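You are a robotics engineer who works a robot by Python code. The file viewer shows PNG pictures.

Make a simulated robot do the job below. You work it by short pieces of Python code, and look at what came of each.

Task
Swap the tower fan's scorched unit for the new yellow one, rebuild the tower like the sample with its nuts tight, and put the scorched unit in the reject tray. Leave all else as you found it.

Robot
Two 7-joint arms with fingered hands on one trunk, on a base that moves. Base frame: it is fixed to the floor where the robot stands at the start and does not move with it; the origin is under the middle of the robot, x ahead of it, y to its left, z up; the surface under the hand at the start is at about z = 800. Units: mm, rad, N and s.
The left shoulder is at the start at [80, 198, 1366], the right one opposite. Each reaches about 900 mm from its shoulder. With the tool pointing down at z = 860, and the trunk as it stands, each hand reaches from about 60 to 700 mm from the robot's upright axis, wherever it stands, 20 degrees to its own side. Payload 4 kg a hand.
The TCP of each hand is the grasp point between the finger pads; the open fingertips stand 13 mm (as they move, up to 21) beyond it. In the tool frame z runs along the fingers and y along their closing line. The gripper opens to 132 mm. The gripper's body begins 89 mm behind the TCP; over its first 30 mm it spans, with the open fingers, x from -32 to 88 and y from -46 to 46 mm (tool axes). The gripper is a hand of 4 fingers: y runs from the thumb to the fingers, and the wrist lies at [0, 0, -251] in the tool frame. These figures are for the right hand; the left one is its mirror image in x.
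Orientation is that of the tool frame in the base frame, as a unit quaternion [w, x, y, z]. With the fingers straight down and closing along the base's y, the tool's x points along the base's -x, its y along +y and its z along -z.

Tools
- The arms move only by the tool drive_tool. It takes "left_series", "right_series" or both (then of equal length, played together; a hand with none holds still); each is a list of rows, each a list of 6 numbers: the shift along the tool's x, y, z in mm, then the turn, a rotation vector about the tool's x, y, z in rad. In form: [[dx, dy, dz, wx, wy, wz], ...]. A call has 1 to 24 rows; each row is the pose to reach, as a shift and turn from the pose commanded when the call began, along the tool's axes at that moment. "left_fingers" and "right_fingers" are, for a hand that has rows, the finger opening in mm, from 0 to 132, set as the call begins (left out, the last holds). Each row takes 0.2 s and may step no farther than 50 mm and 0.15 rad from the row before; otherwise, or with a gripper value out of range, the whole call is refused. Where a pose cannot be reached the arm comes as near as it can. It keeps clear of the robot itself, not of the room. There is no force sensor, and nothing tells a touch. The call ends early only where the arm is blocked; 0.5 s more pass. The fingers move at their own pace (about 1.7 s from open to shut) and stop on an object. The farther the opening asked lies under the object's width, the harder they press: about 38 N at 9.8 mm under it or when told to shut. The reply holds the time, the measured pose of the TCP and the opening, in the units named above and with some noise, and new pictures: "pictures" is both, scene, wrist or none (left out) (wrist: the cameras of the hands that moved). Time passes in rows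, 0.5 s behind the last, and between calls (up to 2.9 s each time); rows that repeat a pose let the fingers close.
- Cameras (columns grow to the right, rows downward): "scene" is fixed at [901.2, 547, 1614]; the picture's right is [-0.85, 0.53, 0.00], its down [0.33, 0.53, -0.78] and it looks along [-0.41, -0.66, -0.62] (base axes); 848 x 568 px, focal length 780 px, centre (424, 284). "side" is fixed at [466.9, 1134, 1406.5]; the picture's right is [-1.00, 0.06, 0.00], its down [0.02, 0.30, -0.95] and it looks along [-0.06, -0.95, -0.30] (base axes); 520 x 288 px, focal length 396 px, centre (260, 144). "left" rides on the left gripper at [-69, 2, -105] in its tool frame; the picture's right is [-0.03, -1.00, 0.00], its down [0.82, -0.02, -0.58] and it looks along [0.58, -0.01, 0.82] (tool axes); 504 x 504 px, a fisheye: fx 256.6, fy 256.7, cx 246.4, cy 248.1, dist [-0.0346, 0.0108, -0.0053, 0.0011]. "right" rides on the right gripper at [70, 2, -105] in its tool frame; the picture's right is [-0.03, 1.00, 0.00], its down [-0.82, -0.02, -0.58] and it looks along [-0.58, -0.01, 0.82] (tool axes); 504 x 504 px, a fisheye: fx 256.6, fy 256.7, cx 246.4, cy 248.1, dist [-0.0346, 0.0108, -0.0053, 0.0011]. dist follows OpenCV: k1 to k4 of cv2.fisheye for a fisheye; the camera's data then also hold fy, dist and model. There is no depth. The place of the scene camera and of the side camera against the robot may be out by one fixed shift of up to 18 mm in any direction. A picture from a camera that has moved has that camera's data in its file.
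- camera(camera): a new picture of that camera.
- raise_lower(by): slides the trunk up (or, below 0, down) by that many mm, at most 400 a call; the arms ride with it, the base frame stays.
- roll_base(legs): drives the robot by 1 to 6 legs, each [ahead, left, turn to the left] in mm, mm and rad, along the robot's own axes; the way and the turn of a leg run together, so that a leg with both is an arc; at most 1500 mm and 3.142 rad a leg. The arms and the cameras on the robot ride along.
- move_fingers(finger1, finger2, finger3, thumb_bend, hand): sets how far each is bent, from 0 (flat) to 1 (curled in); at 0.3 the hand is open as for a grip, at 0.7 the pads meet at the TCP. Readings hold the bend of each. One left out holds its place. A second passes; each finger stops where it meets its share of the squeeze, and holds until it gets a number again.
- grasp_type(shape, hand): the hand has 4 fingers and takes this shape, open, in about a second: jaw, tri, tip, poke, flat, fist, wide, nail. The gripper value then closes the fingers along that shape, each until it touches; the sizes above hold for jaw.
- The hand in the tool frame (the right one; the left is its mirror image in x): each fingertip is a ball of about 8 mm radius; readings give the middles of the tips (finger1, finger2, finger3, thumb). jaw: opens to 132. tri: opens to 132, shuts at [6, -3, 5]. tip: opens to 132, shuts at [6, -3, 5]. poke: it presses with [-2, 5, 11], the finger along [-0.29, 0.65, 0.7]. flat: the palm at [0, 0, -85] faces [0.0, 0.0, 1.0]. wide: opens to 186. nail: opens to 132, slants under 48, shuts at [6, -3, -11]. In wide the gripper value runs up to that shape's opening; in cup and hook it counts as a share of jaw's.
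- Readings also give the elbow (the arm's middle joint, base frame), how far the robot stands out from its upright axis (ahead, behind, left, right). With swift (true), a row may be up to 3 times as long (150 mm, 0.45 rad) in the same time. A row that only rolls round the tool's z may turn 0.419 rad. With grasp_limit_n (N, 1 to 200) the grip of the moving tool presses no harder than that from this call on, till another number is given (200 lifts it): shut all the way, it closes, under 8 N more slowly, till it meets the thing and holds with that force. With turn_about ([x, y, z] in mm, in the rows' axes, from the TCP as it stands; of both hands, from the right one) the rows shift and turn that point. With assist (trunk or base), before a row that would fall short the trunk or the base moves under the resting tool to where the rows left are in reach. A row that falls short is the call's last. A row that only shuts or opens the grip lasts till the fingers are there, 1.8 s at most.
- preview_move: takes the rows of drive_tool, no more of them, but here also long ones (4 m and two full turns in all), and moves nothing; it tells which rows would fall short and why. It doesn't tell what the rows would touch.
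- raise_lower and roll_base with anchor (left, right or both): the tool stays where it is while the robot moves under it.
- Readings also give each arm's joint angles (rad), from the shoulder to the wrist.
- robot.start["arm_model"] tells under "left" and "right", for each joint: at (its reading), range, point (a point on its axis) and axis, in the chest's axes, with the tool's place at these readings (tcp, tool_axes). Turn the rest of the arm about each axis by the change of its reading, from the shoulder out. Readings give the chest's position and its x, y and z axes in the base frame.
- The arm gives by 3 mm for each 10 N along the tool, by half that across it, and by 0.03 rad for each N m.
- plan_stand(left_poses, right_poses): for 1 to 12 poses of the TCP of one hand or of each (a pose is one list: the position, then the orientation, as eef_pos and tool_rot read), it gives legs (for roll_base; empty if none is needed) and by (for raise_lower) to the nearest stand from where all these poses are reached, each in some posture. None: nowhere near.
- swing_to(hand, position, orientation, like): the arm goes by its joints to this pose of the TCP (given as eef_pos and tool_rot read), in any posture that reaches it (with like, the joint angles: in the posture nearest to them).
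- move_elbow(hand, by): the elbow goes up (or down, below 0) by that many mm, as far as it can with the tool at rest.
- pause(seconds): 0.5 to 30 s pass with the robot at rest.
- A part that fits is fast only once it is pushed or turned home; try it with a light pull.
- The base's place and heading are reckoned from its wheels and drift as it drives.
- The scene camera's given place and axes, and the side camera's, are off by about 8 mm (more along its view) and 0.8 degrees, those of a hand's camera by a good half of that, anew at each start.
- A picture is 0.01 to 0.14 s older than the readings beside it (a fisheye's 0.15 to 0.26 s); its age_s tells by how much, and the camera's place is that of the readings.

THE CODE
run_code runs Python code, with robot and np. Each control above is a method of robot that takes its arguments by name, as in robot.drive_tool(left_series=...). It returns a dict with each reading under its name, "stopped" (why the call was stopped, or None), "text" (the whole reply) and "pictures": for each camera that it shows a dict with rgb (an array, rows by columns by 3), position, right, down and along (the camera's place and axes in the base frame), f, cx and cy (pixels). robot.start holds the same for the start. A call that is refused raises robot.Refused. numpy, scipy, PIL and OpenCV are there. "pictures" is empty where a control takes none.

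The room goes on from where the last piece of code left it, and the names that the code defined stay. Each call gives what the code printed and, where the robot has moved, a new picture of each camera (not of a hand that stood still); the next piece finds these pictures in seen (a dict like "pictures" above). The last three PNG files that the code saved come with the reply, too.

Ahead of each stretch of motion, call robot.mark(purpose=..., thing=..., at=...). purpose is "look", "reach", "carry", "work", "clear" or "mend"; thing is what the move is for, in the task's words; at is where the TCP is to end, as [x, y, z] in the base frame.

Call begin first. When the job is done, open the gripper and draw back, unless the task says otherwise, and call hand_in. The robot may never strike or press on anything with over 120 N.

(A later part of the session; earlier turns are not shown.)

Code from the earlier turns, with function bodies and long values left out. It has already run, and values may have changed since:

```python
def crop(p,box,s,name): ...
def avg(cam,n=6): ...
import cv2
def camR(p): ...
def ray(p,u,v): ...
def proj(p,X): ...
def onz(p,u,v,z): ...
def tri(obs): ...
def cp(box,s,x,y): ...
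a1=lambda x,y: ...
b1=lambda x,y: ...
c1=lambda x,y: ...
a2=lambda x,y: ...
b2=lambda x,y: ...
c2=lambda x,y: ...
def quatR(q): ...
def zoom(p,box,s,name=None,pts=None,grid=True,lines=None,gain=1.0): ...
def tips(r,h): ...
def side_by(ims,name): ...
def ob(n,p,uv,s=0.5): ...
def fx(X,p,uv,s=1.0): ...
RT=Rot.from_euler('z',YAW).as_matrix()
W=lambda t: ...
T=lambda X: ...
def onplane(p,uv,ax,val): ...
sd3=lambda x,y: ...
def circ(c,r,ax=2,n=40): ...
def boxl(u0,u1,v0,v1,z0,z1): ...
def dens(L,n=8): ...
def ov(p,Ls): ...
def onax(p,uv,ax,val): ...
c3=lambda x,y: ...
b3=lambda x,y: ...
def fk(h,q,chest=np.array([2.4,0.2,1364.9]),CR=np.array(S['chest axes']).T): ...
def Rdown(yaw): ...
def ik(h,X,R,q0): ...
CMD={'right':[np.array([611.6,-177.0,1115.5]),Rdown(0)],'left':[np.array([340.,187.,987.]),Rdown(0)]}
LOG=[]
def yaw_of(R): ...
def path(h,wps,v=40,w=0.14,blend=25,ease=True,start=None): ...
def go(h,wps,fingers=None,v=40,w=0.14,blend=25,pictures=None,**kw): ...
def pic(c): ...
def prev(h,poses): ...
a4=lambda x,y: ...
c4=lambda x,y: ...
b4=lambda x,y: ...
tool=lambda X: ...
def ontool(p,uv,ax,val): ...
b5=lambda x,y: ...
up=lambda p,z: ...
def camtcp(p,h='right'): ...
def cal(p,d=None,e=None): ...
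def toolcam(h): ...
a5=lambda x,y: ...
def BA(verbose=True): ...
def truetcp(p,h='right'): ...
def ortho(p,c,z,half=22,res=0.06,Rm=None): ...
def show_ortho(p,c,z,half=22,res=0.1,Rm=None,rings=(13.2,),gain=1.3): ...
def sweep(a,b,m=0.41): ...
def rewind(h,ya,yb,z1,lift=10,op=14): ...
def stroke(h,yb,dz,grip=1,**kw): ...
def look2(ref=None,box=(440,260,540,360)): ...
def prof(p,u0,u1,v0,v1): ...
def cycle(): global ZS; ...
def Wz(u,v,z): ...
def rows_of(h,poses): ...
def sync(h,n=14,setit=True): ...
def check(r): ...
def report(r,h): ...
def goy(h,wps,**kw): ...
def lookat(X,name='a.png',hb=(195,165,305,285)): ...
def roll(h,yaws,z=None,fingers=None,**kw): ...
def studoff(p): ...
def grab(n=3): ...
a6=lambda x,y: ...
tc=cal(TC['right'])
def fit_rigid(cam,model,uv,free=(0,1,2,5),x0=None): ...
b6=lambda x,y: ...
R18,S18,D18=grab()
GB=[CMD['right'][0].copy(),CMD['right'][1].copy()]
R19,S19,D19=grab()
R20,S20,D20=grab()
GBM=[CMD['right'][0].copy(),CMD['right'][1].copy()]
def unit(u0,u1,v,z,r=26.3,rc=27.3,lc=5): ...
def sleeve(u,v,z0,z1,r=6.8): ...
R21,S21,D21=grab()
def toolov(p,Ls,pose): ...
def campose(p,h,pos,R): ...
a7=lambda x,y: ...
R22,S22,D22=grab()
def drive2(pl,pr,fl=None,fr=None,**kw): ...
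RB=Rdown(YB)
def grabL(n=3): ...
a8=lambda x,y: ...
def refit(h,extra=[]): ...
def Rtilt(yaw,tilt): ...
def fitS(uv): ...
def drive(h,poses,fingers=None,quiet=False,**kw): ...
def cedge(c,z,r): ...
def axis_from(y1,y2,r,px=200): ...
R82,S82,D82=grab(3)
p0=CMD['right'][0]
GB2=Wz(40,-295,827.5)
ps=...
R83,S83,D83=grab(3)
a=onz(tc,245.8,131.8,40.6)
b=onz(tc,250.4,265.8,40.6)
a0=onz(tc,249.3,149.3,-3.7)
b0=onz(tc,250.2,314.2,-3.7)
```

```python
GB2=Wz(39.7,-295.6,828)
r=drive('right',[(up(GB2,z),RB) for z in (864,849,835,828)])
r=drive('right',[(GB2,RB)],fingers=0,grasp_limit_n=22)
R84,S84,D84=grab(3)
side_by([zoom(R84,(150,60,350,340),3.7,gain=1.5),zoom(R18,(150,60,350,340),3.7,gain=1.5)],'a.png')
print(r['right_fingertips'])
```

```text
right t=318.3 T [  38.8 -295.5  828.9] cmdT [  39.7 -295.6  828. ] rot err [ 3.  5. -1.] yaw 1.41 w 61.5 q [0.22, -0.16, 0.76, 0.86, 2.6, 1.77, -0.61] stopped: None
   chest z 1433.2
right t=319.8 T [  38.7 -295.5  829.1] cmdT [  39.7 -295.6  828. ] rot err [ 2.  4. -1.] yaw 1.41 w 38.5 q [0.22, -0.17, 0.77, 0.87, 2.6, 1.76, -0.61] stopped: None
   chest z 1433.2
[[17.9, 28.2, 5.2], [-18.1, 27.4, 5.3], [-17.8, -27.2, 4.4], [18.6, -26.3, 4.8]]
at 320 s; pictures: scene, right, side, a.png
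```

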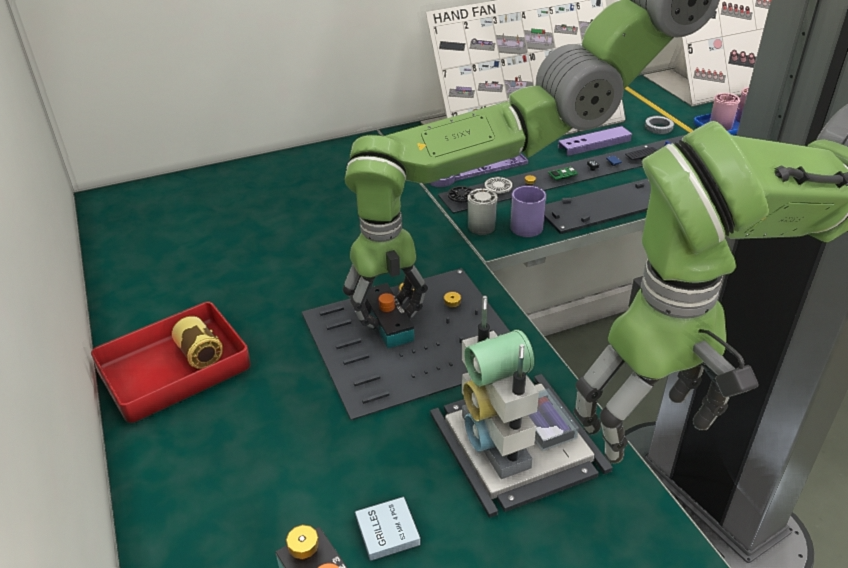

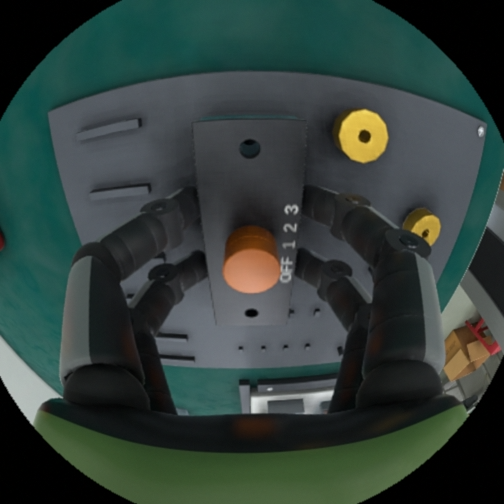

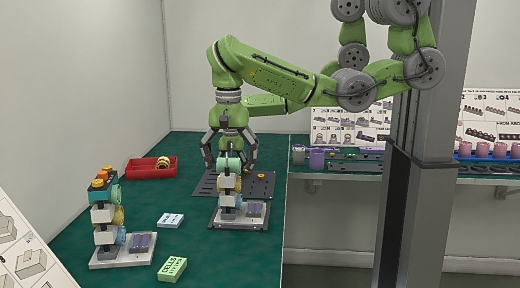

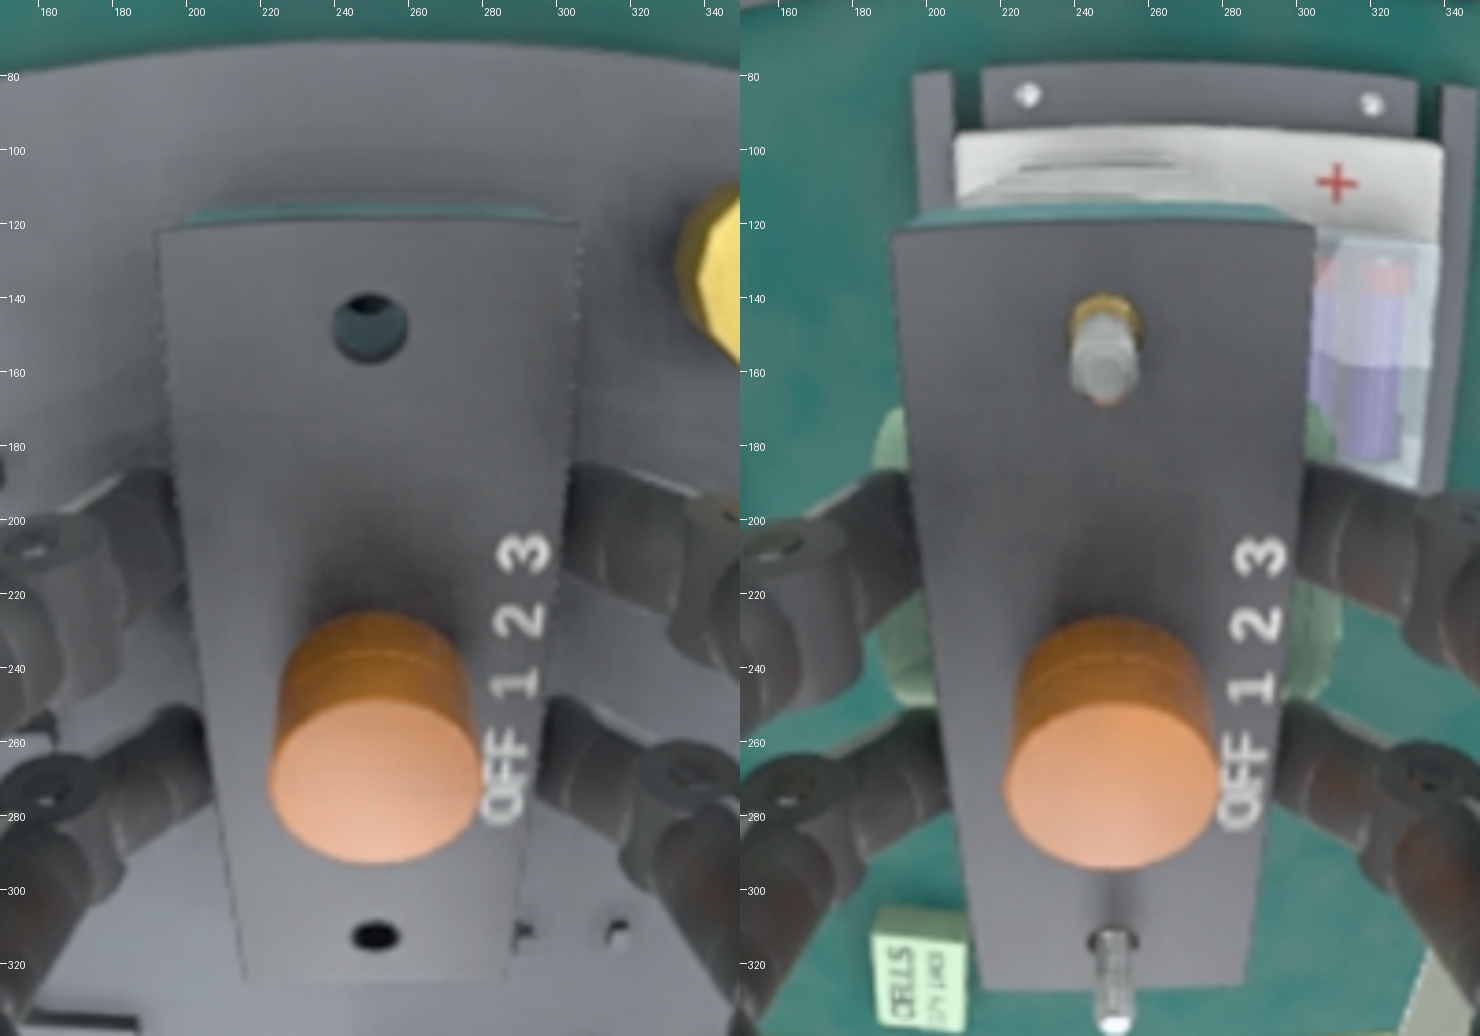

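```python
tg=Wz(-0.2,-2,1056.5)
robot.mark(purpose='carry',thing='top bar',at=up(tg,1006).tolist())
ps=path('right',[(up(GB2,865),RB),(Wz(22,-165,1064),RB),(up(tg,1067),RB),(tg,RB)],v=34,blend=18); print([T(p[0]).round(0).tolist() for p in ps])
r=drive('right',ps)
R85,S85,D85=grab(4); L17=avg('left',4); L17['cam']='left'
side_by([zoom(R85,(150,60,350,340),3.7,gain=1.5),zoom(R19,(150,60,350,340),3.7,gain=1.5)],'a.png')
side_by([zoom(S85,(450,260,560,380),7.5,gain=1.4),zoom(S19,(450,260,560,380),7.5,gain=1.4)],'b.png')
zoom(L17,(235,310,320,400),11,'c.png',gain=1.4)
print([(T(c[0]).round(1).tolist(),T(r_['right_eef_pos']).round(1).tolist(),r_['right_grip_width']) for h,c,r_ in LOG if h=='right' and abs(T(c[0])[1]+2)<3 and 1040<c[0][2]<1070])
```

```text
[[40.0, -296.0, 845.0], [39.0, -288.0, 876.0], [36.0, -270.0, 903.0], [34.0, -252.0, 931.0], [31.0, -234.0, 959.0], [29.0, -216.0, 987.0], [26.0, -198.0, 1014.0], [24.0, -180.0, 1042.0], [21.0, -158.0, 1062.0], [17.0, -125.0, 1065.0], [12.0, -93.0, 1065.0], [8.0, -60.0, 1066.0], [3.0, -28.0, 1067.0], [0.0, -6.0, 1064.0], [-0.0, -2.0, 1056.0]]
right t=324.0 T [  -1.6   -2.8 1056.1] cmdT [  -0.2   -2.  1056.5] rot err [ 3. -0.  1.] yaw 1.42 w 38.0 q [-0.49, -0.1, 1.22, 0.84, 2.1, 2.57, -0.39] stopped: None
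   chest z 1431.4
[([-0.8, -2.7, 1046.5], [0.0, -1.6, 1046.2], 39.8), ([-0.2, -2.0, 1056.5], [-1.6, -2.8, 1056.1], 38.0)]
at 324 s; pictures: scene, right, side, a.png, b.png, c.png
```

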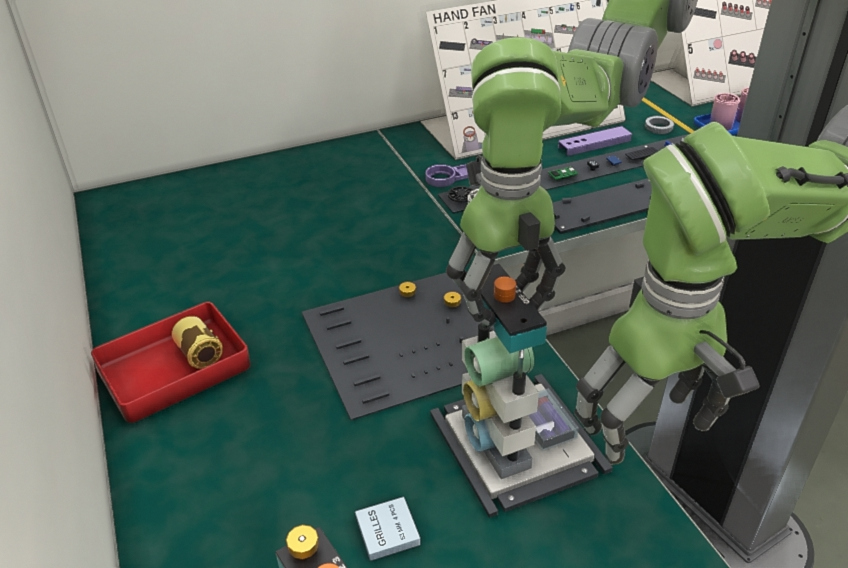

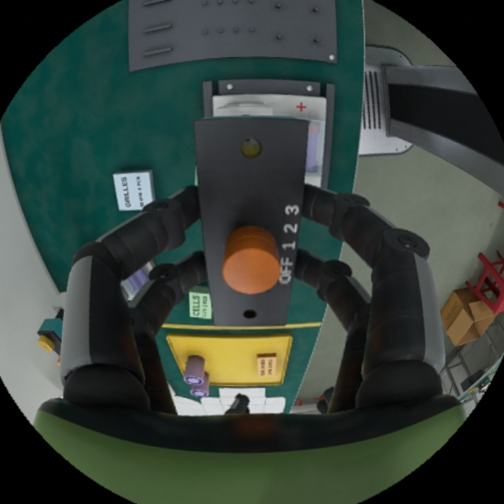

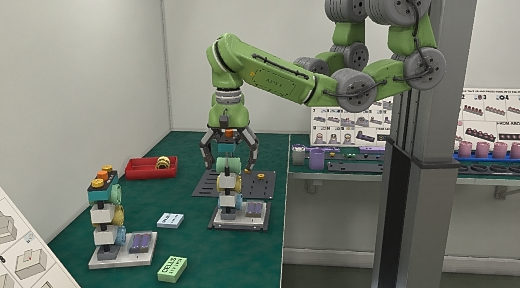

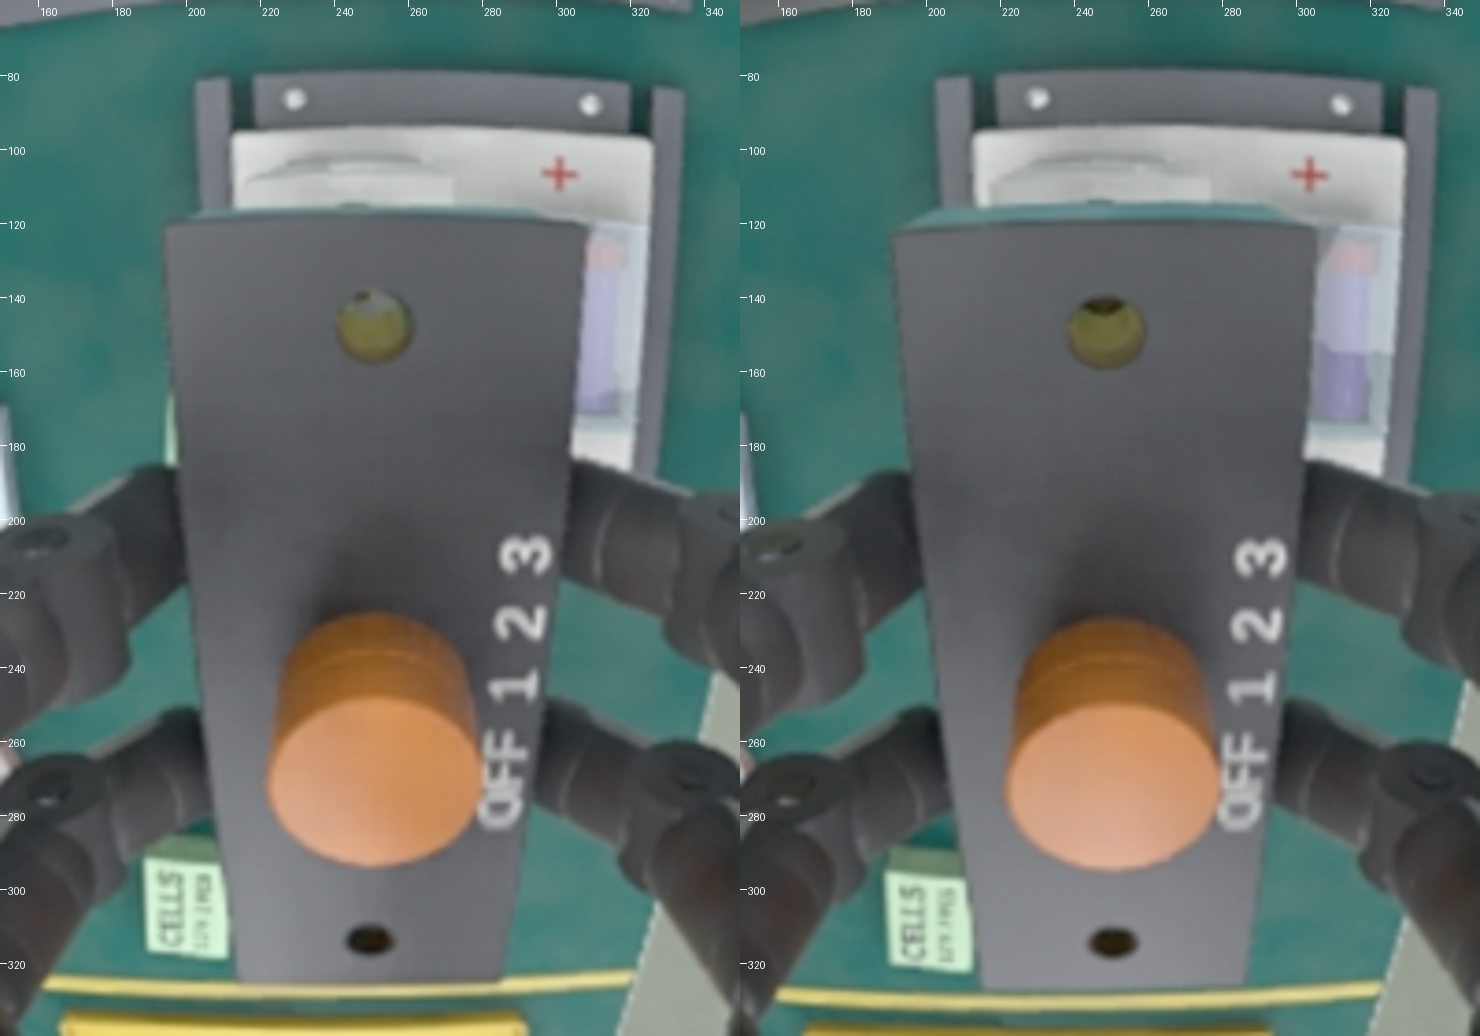

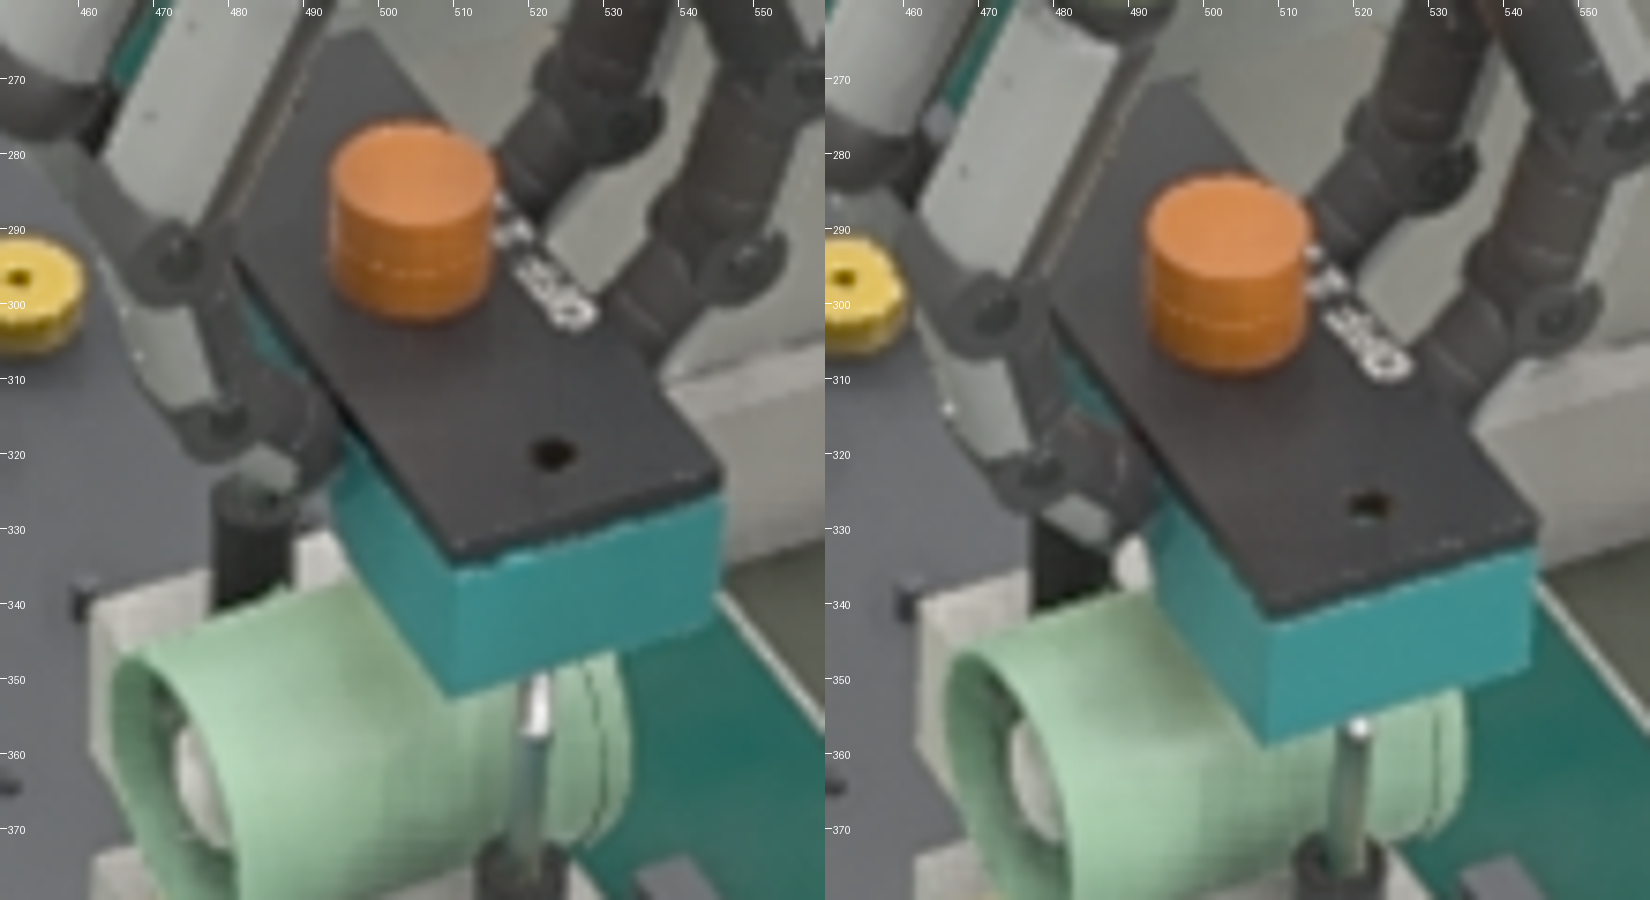

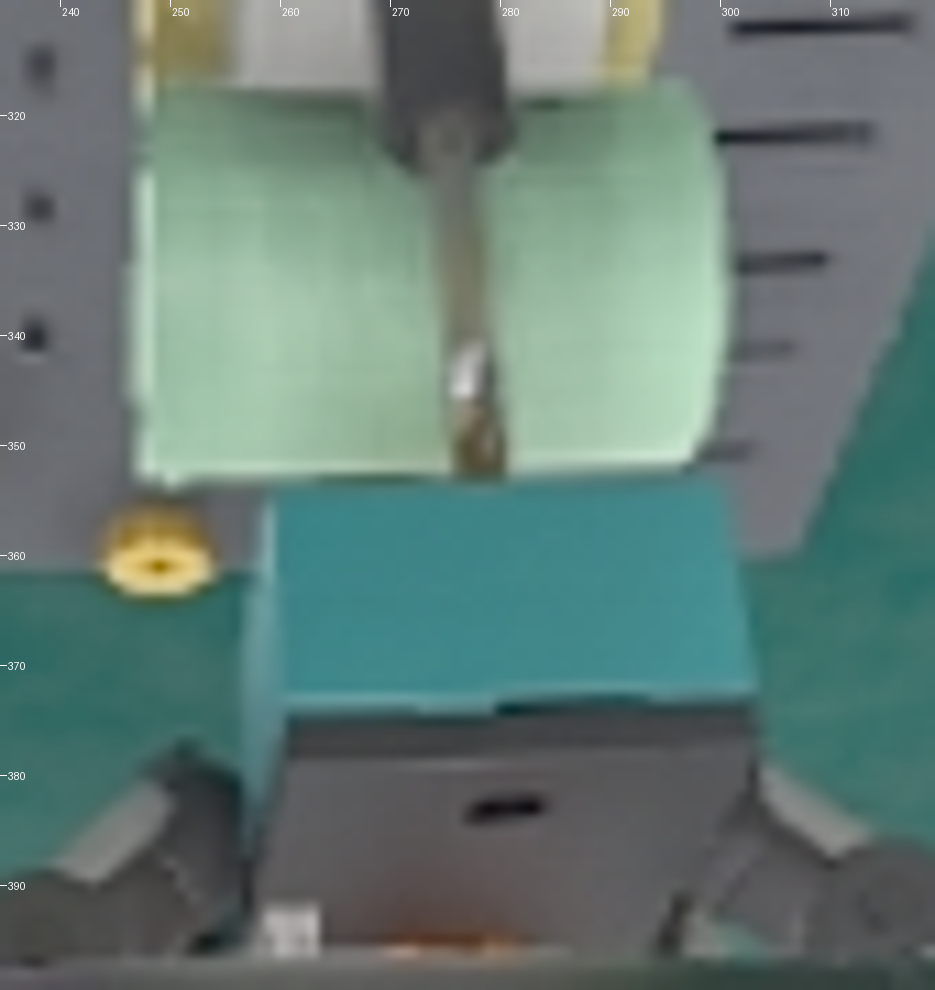

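```python
def blob(p,c,rad,dark=True,fn=None):
    x0,y0=int(round(c[0]-rad)),int(round(c[1]-rad)); a=p['rgb'][y0:y0+2*rad+1,x0:x0+2*rad+1].astype(float)
    g=fn(a) if fn else a.mean(2)*(-1 if dark else 1)
    g=cv2.resize(g,None,fx=8,fy=8,interpolation=cv2.INTER_CUBIC); bg=np.median(np.concatenate([g[0],g[-1],g[:,0],g[:,-1]])); w=np.clip((g-bg)/(g.max()-bg)-0.35,0,0.3)
    ys,xs=np.mgrid[:g.shape[0],:g.shape[1]]; return np.array([x0+((xs*w).sum()/w.sum()+.5)/8-.5,y0+((ys*w).sum()/w.sum()+.5)/8-.5])
hn=blob(S85,(523,320),5); hr=blob(S19,(522,327),5); print(hn,hr)
zr=1008.5+41.5
for dz in (8,9,10): print(dz,T(onz(cal(S85),*hn,zr+dz))-T(onz(cal(S19),*hr,zr)), T(onz(cal(S85),504.6,282.8,zr+20.5+dz))-T(onz(cal(S19),503.3,289.8,zr+20.5)))
side_by([zoom(R85,(180,105,320,170),6,gain=1.6),zoom(R19,(180,105,320,170),6,gain=1.6)],'a.png')
side_by([zoom(R85,(195,240,305,335),7.5,gain=1.6),zoom(R19,(195,240,305,335),7.5,gain=1.6)],'b.png')
```

```text
[523.2 320.1] [522.3 326.9]
8 [-1.4 -1.5  8. ] [-2.1 -1.7  8. ]
9 [-0.8 -0.6  9. ] [-1.5 -0.6  9. ]
10 [-0.2  0.4 10. ] [-0.9  0.5 10. ]
at 324 s; pictures: a.png, b.png
```

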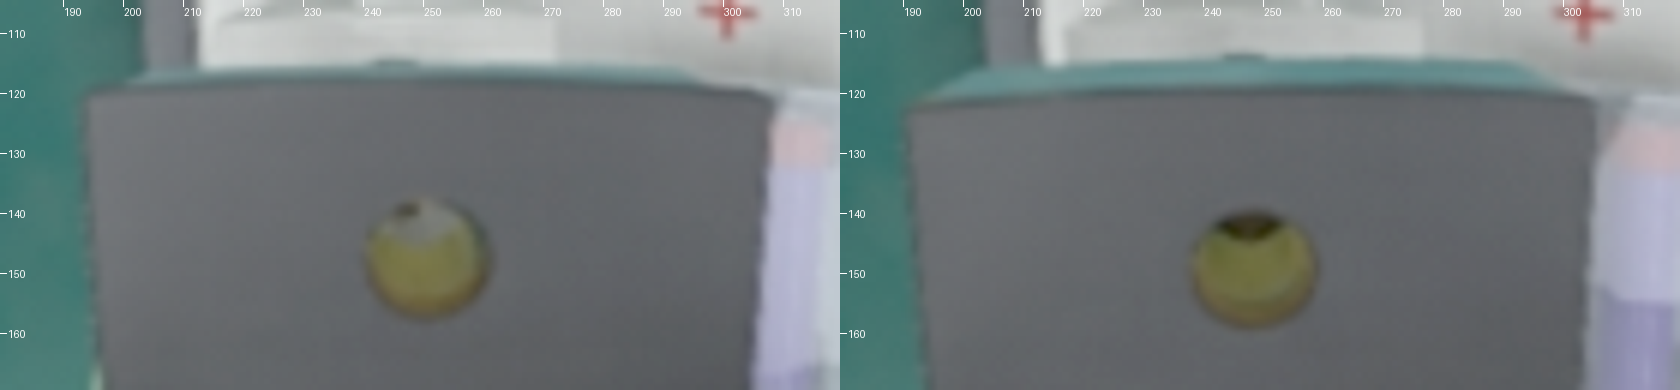

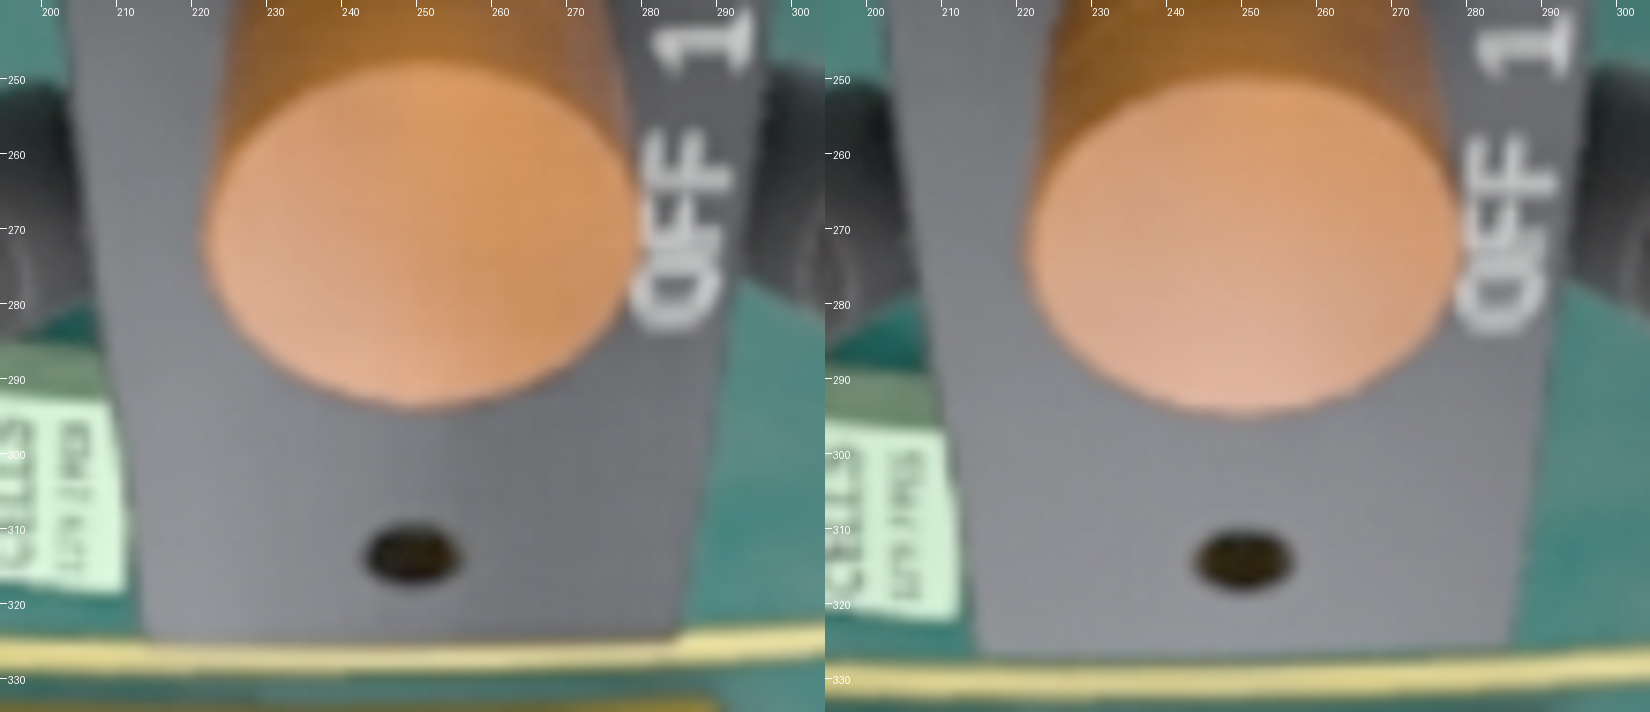

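```python
side_by([zoom(S85,(490,305,555,365),13,gain=1.5),zoom(S19,(490,311,555,371),13,gain=1.5)],'a.png')
ql=cal(L17)
def onv(p,u,v,vv): # intersect with tower plane v=vv
    o,d=ray(p,u,v); o=T(o); d=d@RT; s=(vv-o[1])/d[1]; return o+s*d
print('rod',onv(ql,276.3,335,43.7),onv(ql,277.6,350,43.7),'sleeve',onv(ql,274.6,315,43.7))
print('bar bottom corners',onv(ql,259,353.6,56),onv(ql,300.3,352.3,56))
print('bar upper corners',onv(ql,260,374.5,56),onv(ql,303,372.5,56))
print('plate corners',onv(ql,260.4,379,56),onv(ql,303.6,377.5,56))
for dz in (8,9,10):
    print(dz,T(onz(cal(S85),509.8,352.6,1022.5+dz))-T(onz(cal(S19),508.3,359,1022.5)),T(onz(cal(S85),544.8,342.3,1022.5+dz))-T(onz(cal(S19),543.3,348.3,1022.5)))
```

```text
rod [ -2.2  43.7 995.1] [  -2.4   43.7 1016.3] sleeve [ -1.7  43.7 964. ]
bar bottom corners [ -24.5   56.  1028.2] [  19.7   56.  1028. ]
bar upper corners [ -24.4   56.  1053.6] [  19.2   56.  1053.2]
plate corners [ -24.2   56.  1058.8] [  19.1   56.  1059.1]
8 [-1.9 -1.   8. ] [-1.5 -0.6  8. ]
9 [-1.4 -0.1  9. ] [-0.9  0.4  9. ]
10 [-0.8  0.8 10. ] [-0.3  1.3 10. ]
at 324 s; pictures: a.png
```

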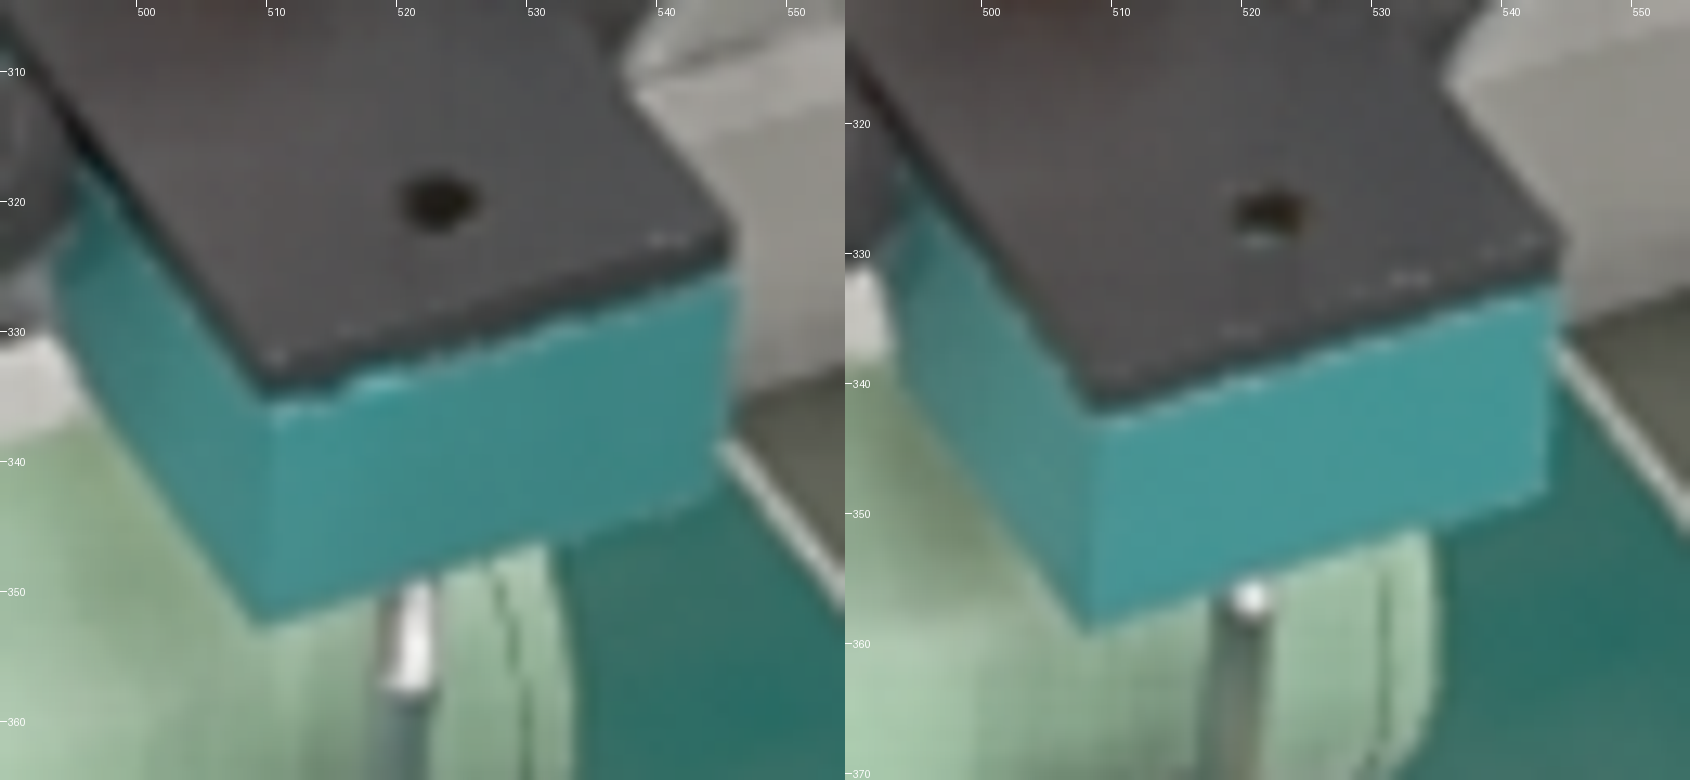

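```python
r=drive('right',[(Wz(u,v,z),RB) for u,v,z in ((0.7,-1.7,1056),(1.0,-1.6,1054.5),(1.0,-1.6,1052.5),(1.0,-1.6,1050),(1.0,-1.6,1047.5))])
R86,S86,D86=grab(4); L18=avg('left',4); L18['cam']='left'
side_by([zoom(R86,(150,60,350,340),3.7,gain=1.5),zoom(R19,(150,60,350,340),3.7,gain=1.5)],'a.png')
side_by([zoom(S86,(450,260,560,380),7.5,gain=1.4),zoom(S19,(450,260,560,380),7.5,gain=1.4)],'b.png')
side_by([zoom(R86,(180,105,320,170),6,gain=1.6),zoom(R19,(180,105,320,170),6,gain=1.6)],'c.png')
```

```text
right t=325.3 T [   0.3   -1.8 1046.4] cmdT [   1.    -1.6 1047.5] rot err [ 3. -0.  1.] yaw 1.42 w 38.0 q [-0.49, -0.09, 1.18, 0.86, 2.13, 2.54, -0.37] stopped: None
   chest z 1431.4
at 325 s; pictures: scene, right, side, a.png, b.png, c.png
```

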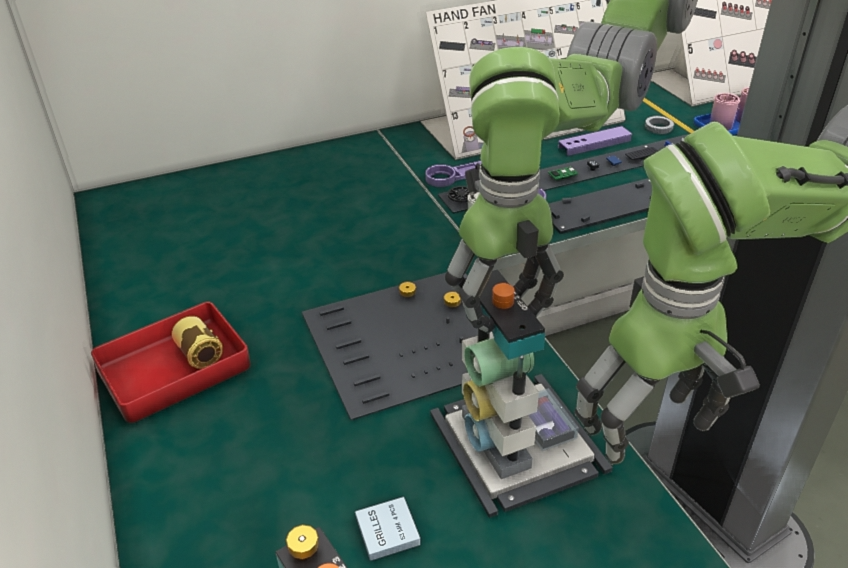

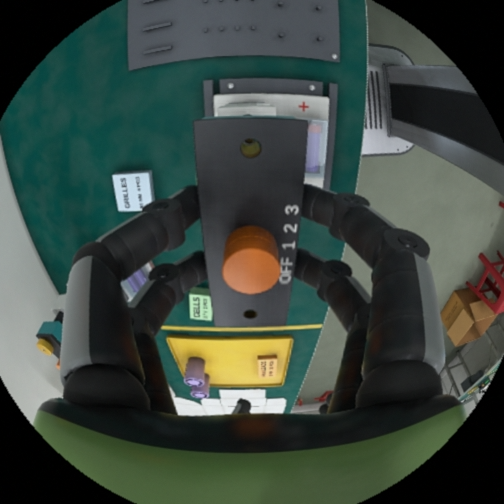

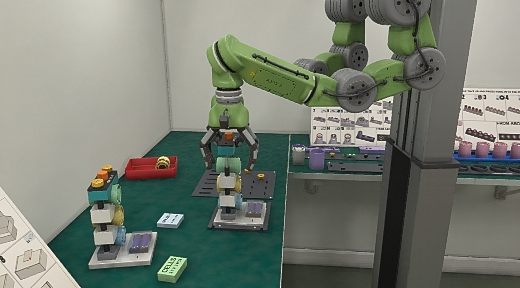

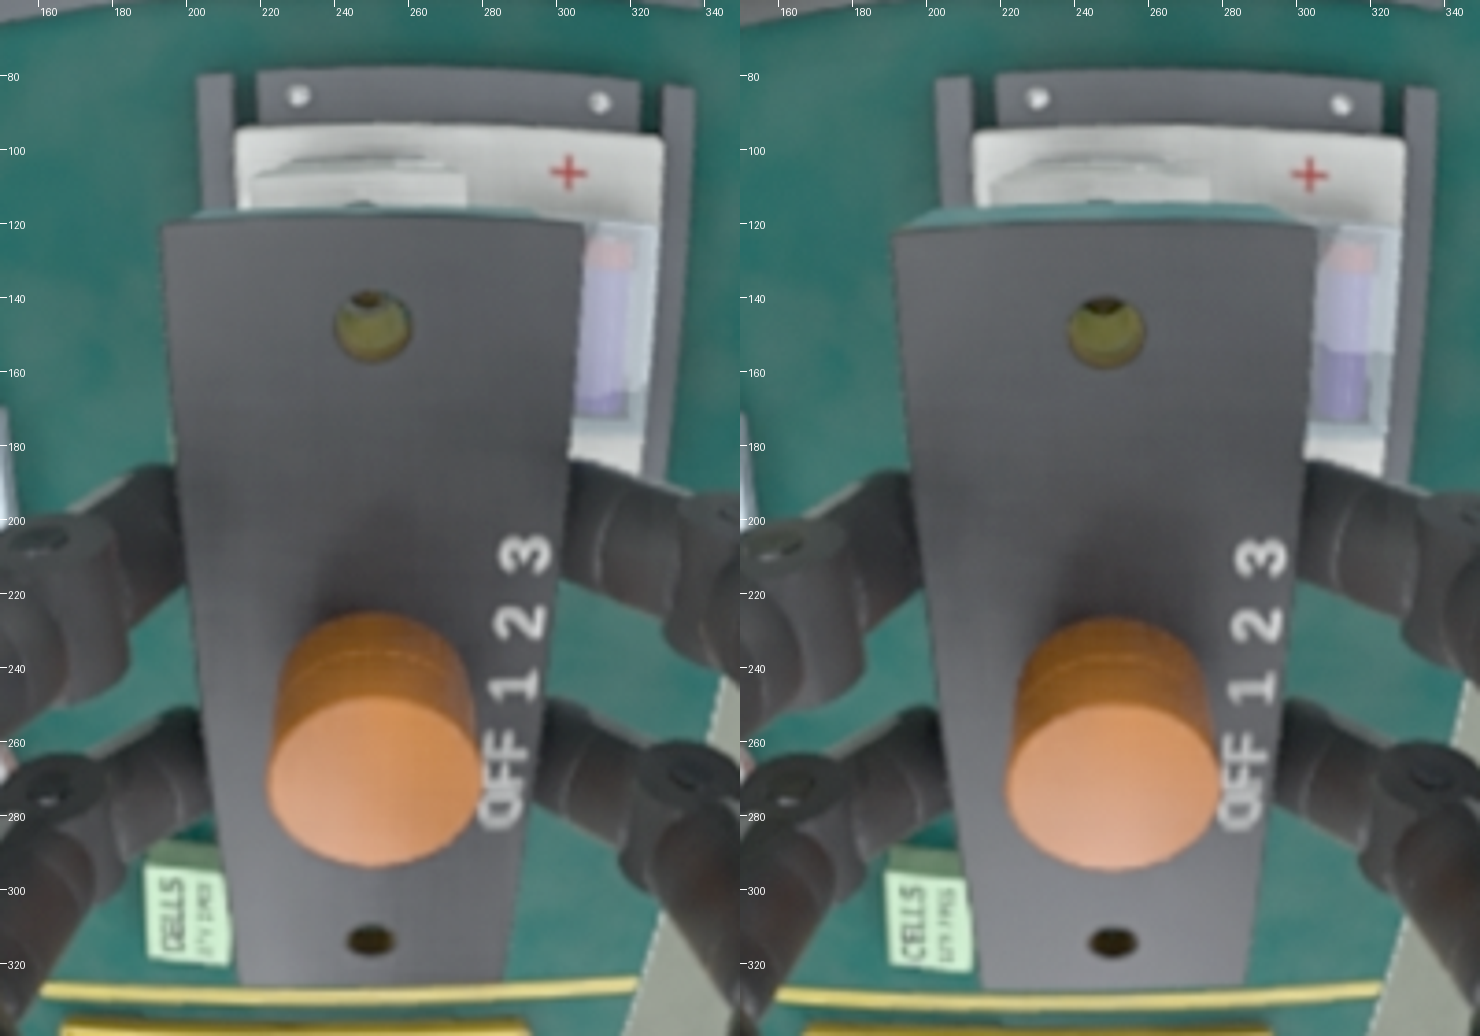

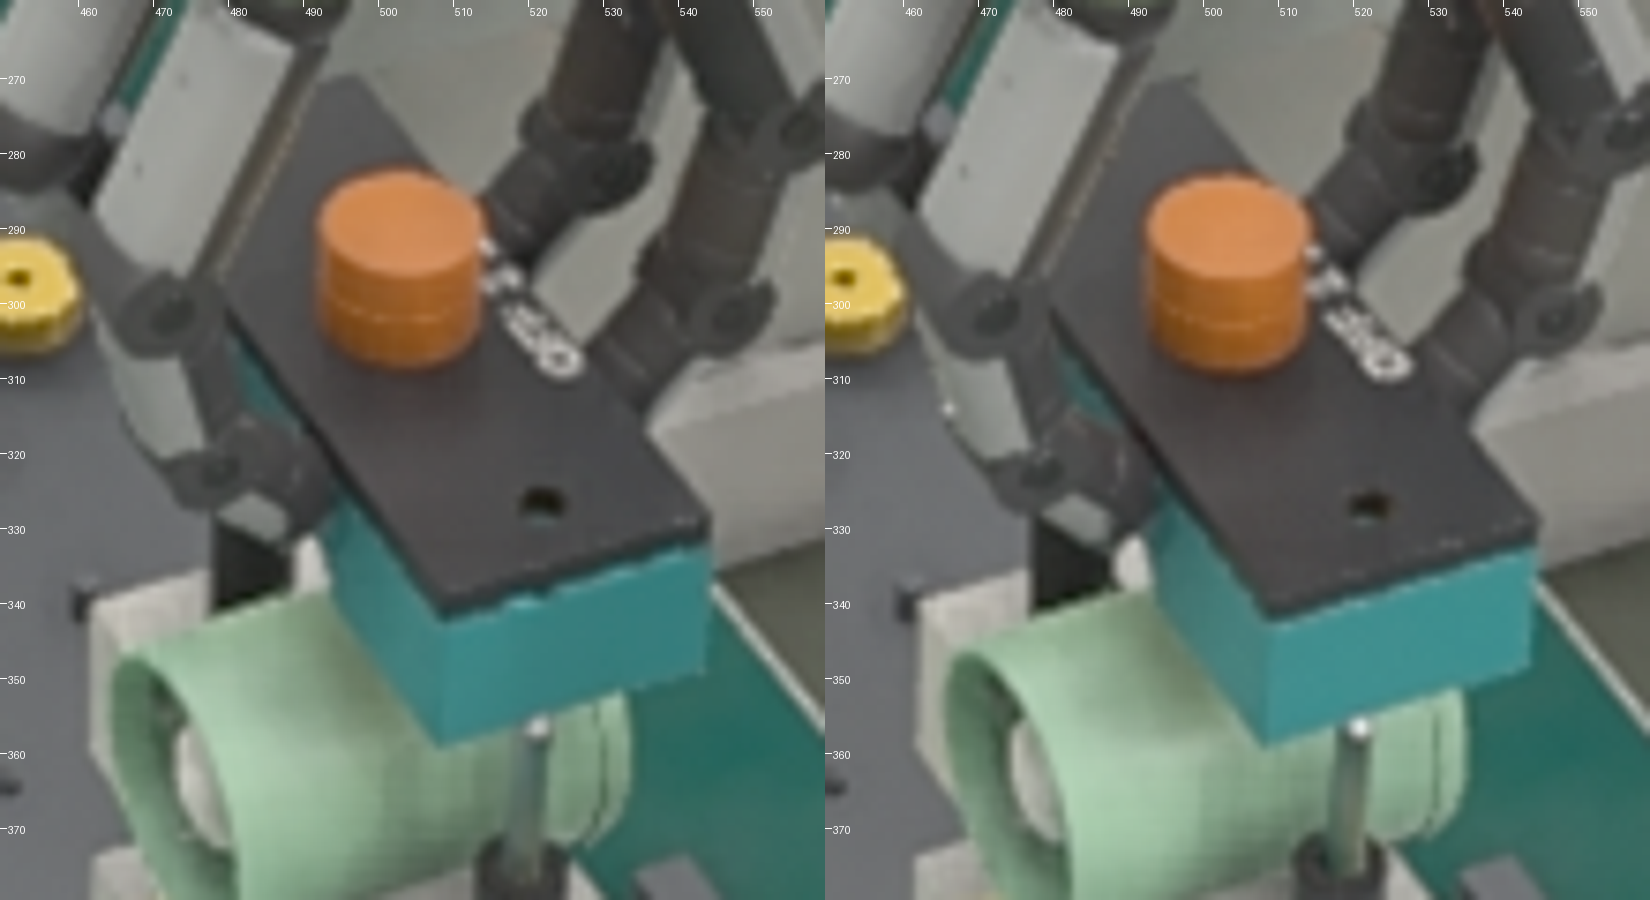

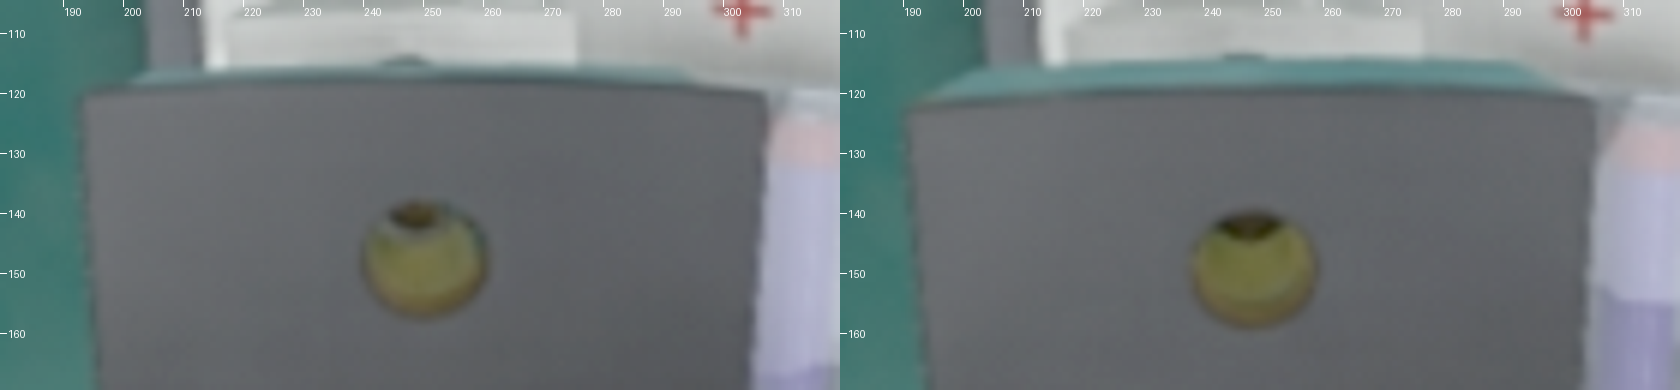

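```python
r=drive('right',[(Wz(1.0,-2.1,z),RB) for z in (1044,1038,1031,1025,1021,1017)])
R87,S87,D87=grab(4)
side_by([zoom(R87,(150,60,350,340),3.7,gain=1.5),zoom(R18,(150,60,350,340),3.7,gain=1.5)],'a.png')
side_by([zoom(S87,(450,280,560,400),7.5,gain=1.4),zoom(S18,(450,280,560,400),7.5,gain=1.4)],'b.png')
```

```text
right t=327.0 T [   0.4   -2.8 1030.1] cmdT [   1.    -2.1 1017. ] rot err [ 18. -11.   1.] yaw 1.42 w 38.8 q [-0.48, -0.08, 1.1, 0.91, 2.2, 2.46, -0.31] stopped: None
   chest z 1432.7
at 327 s; pictures: scene, right, side, a.png, b.png
```

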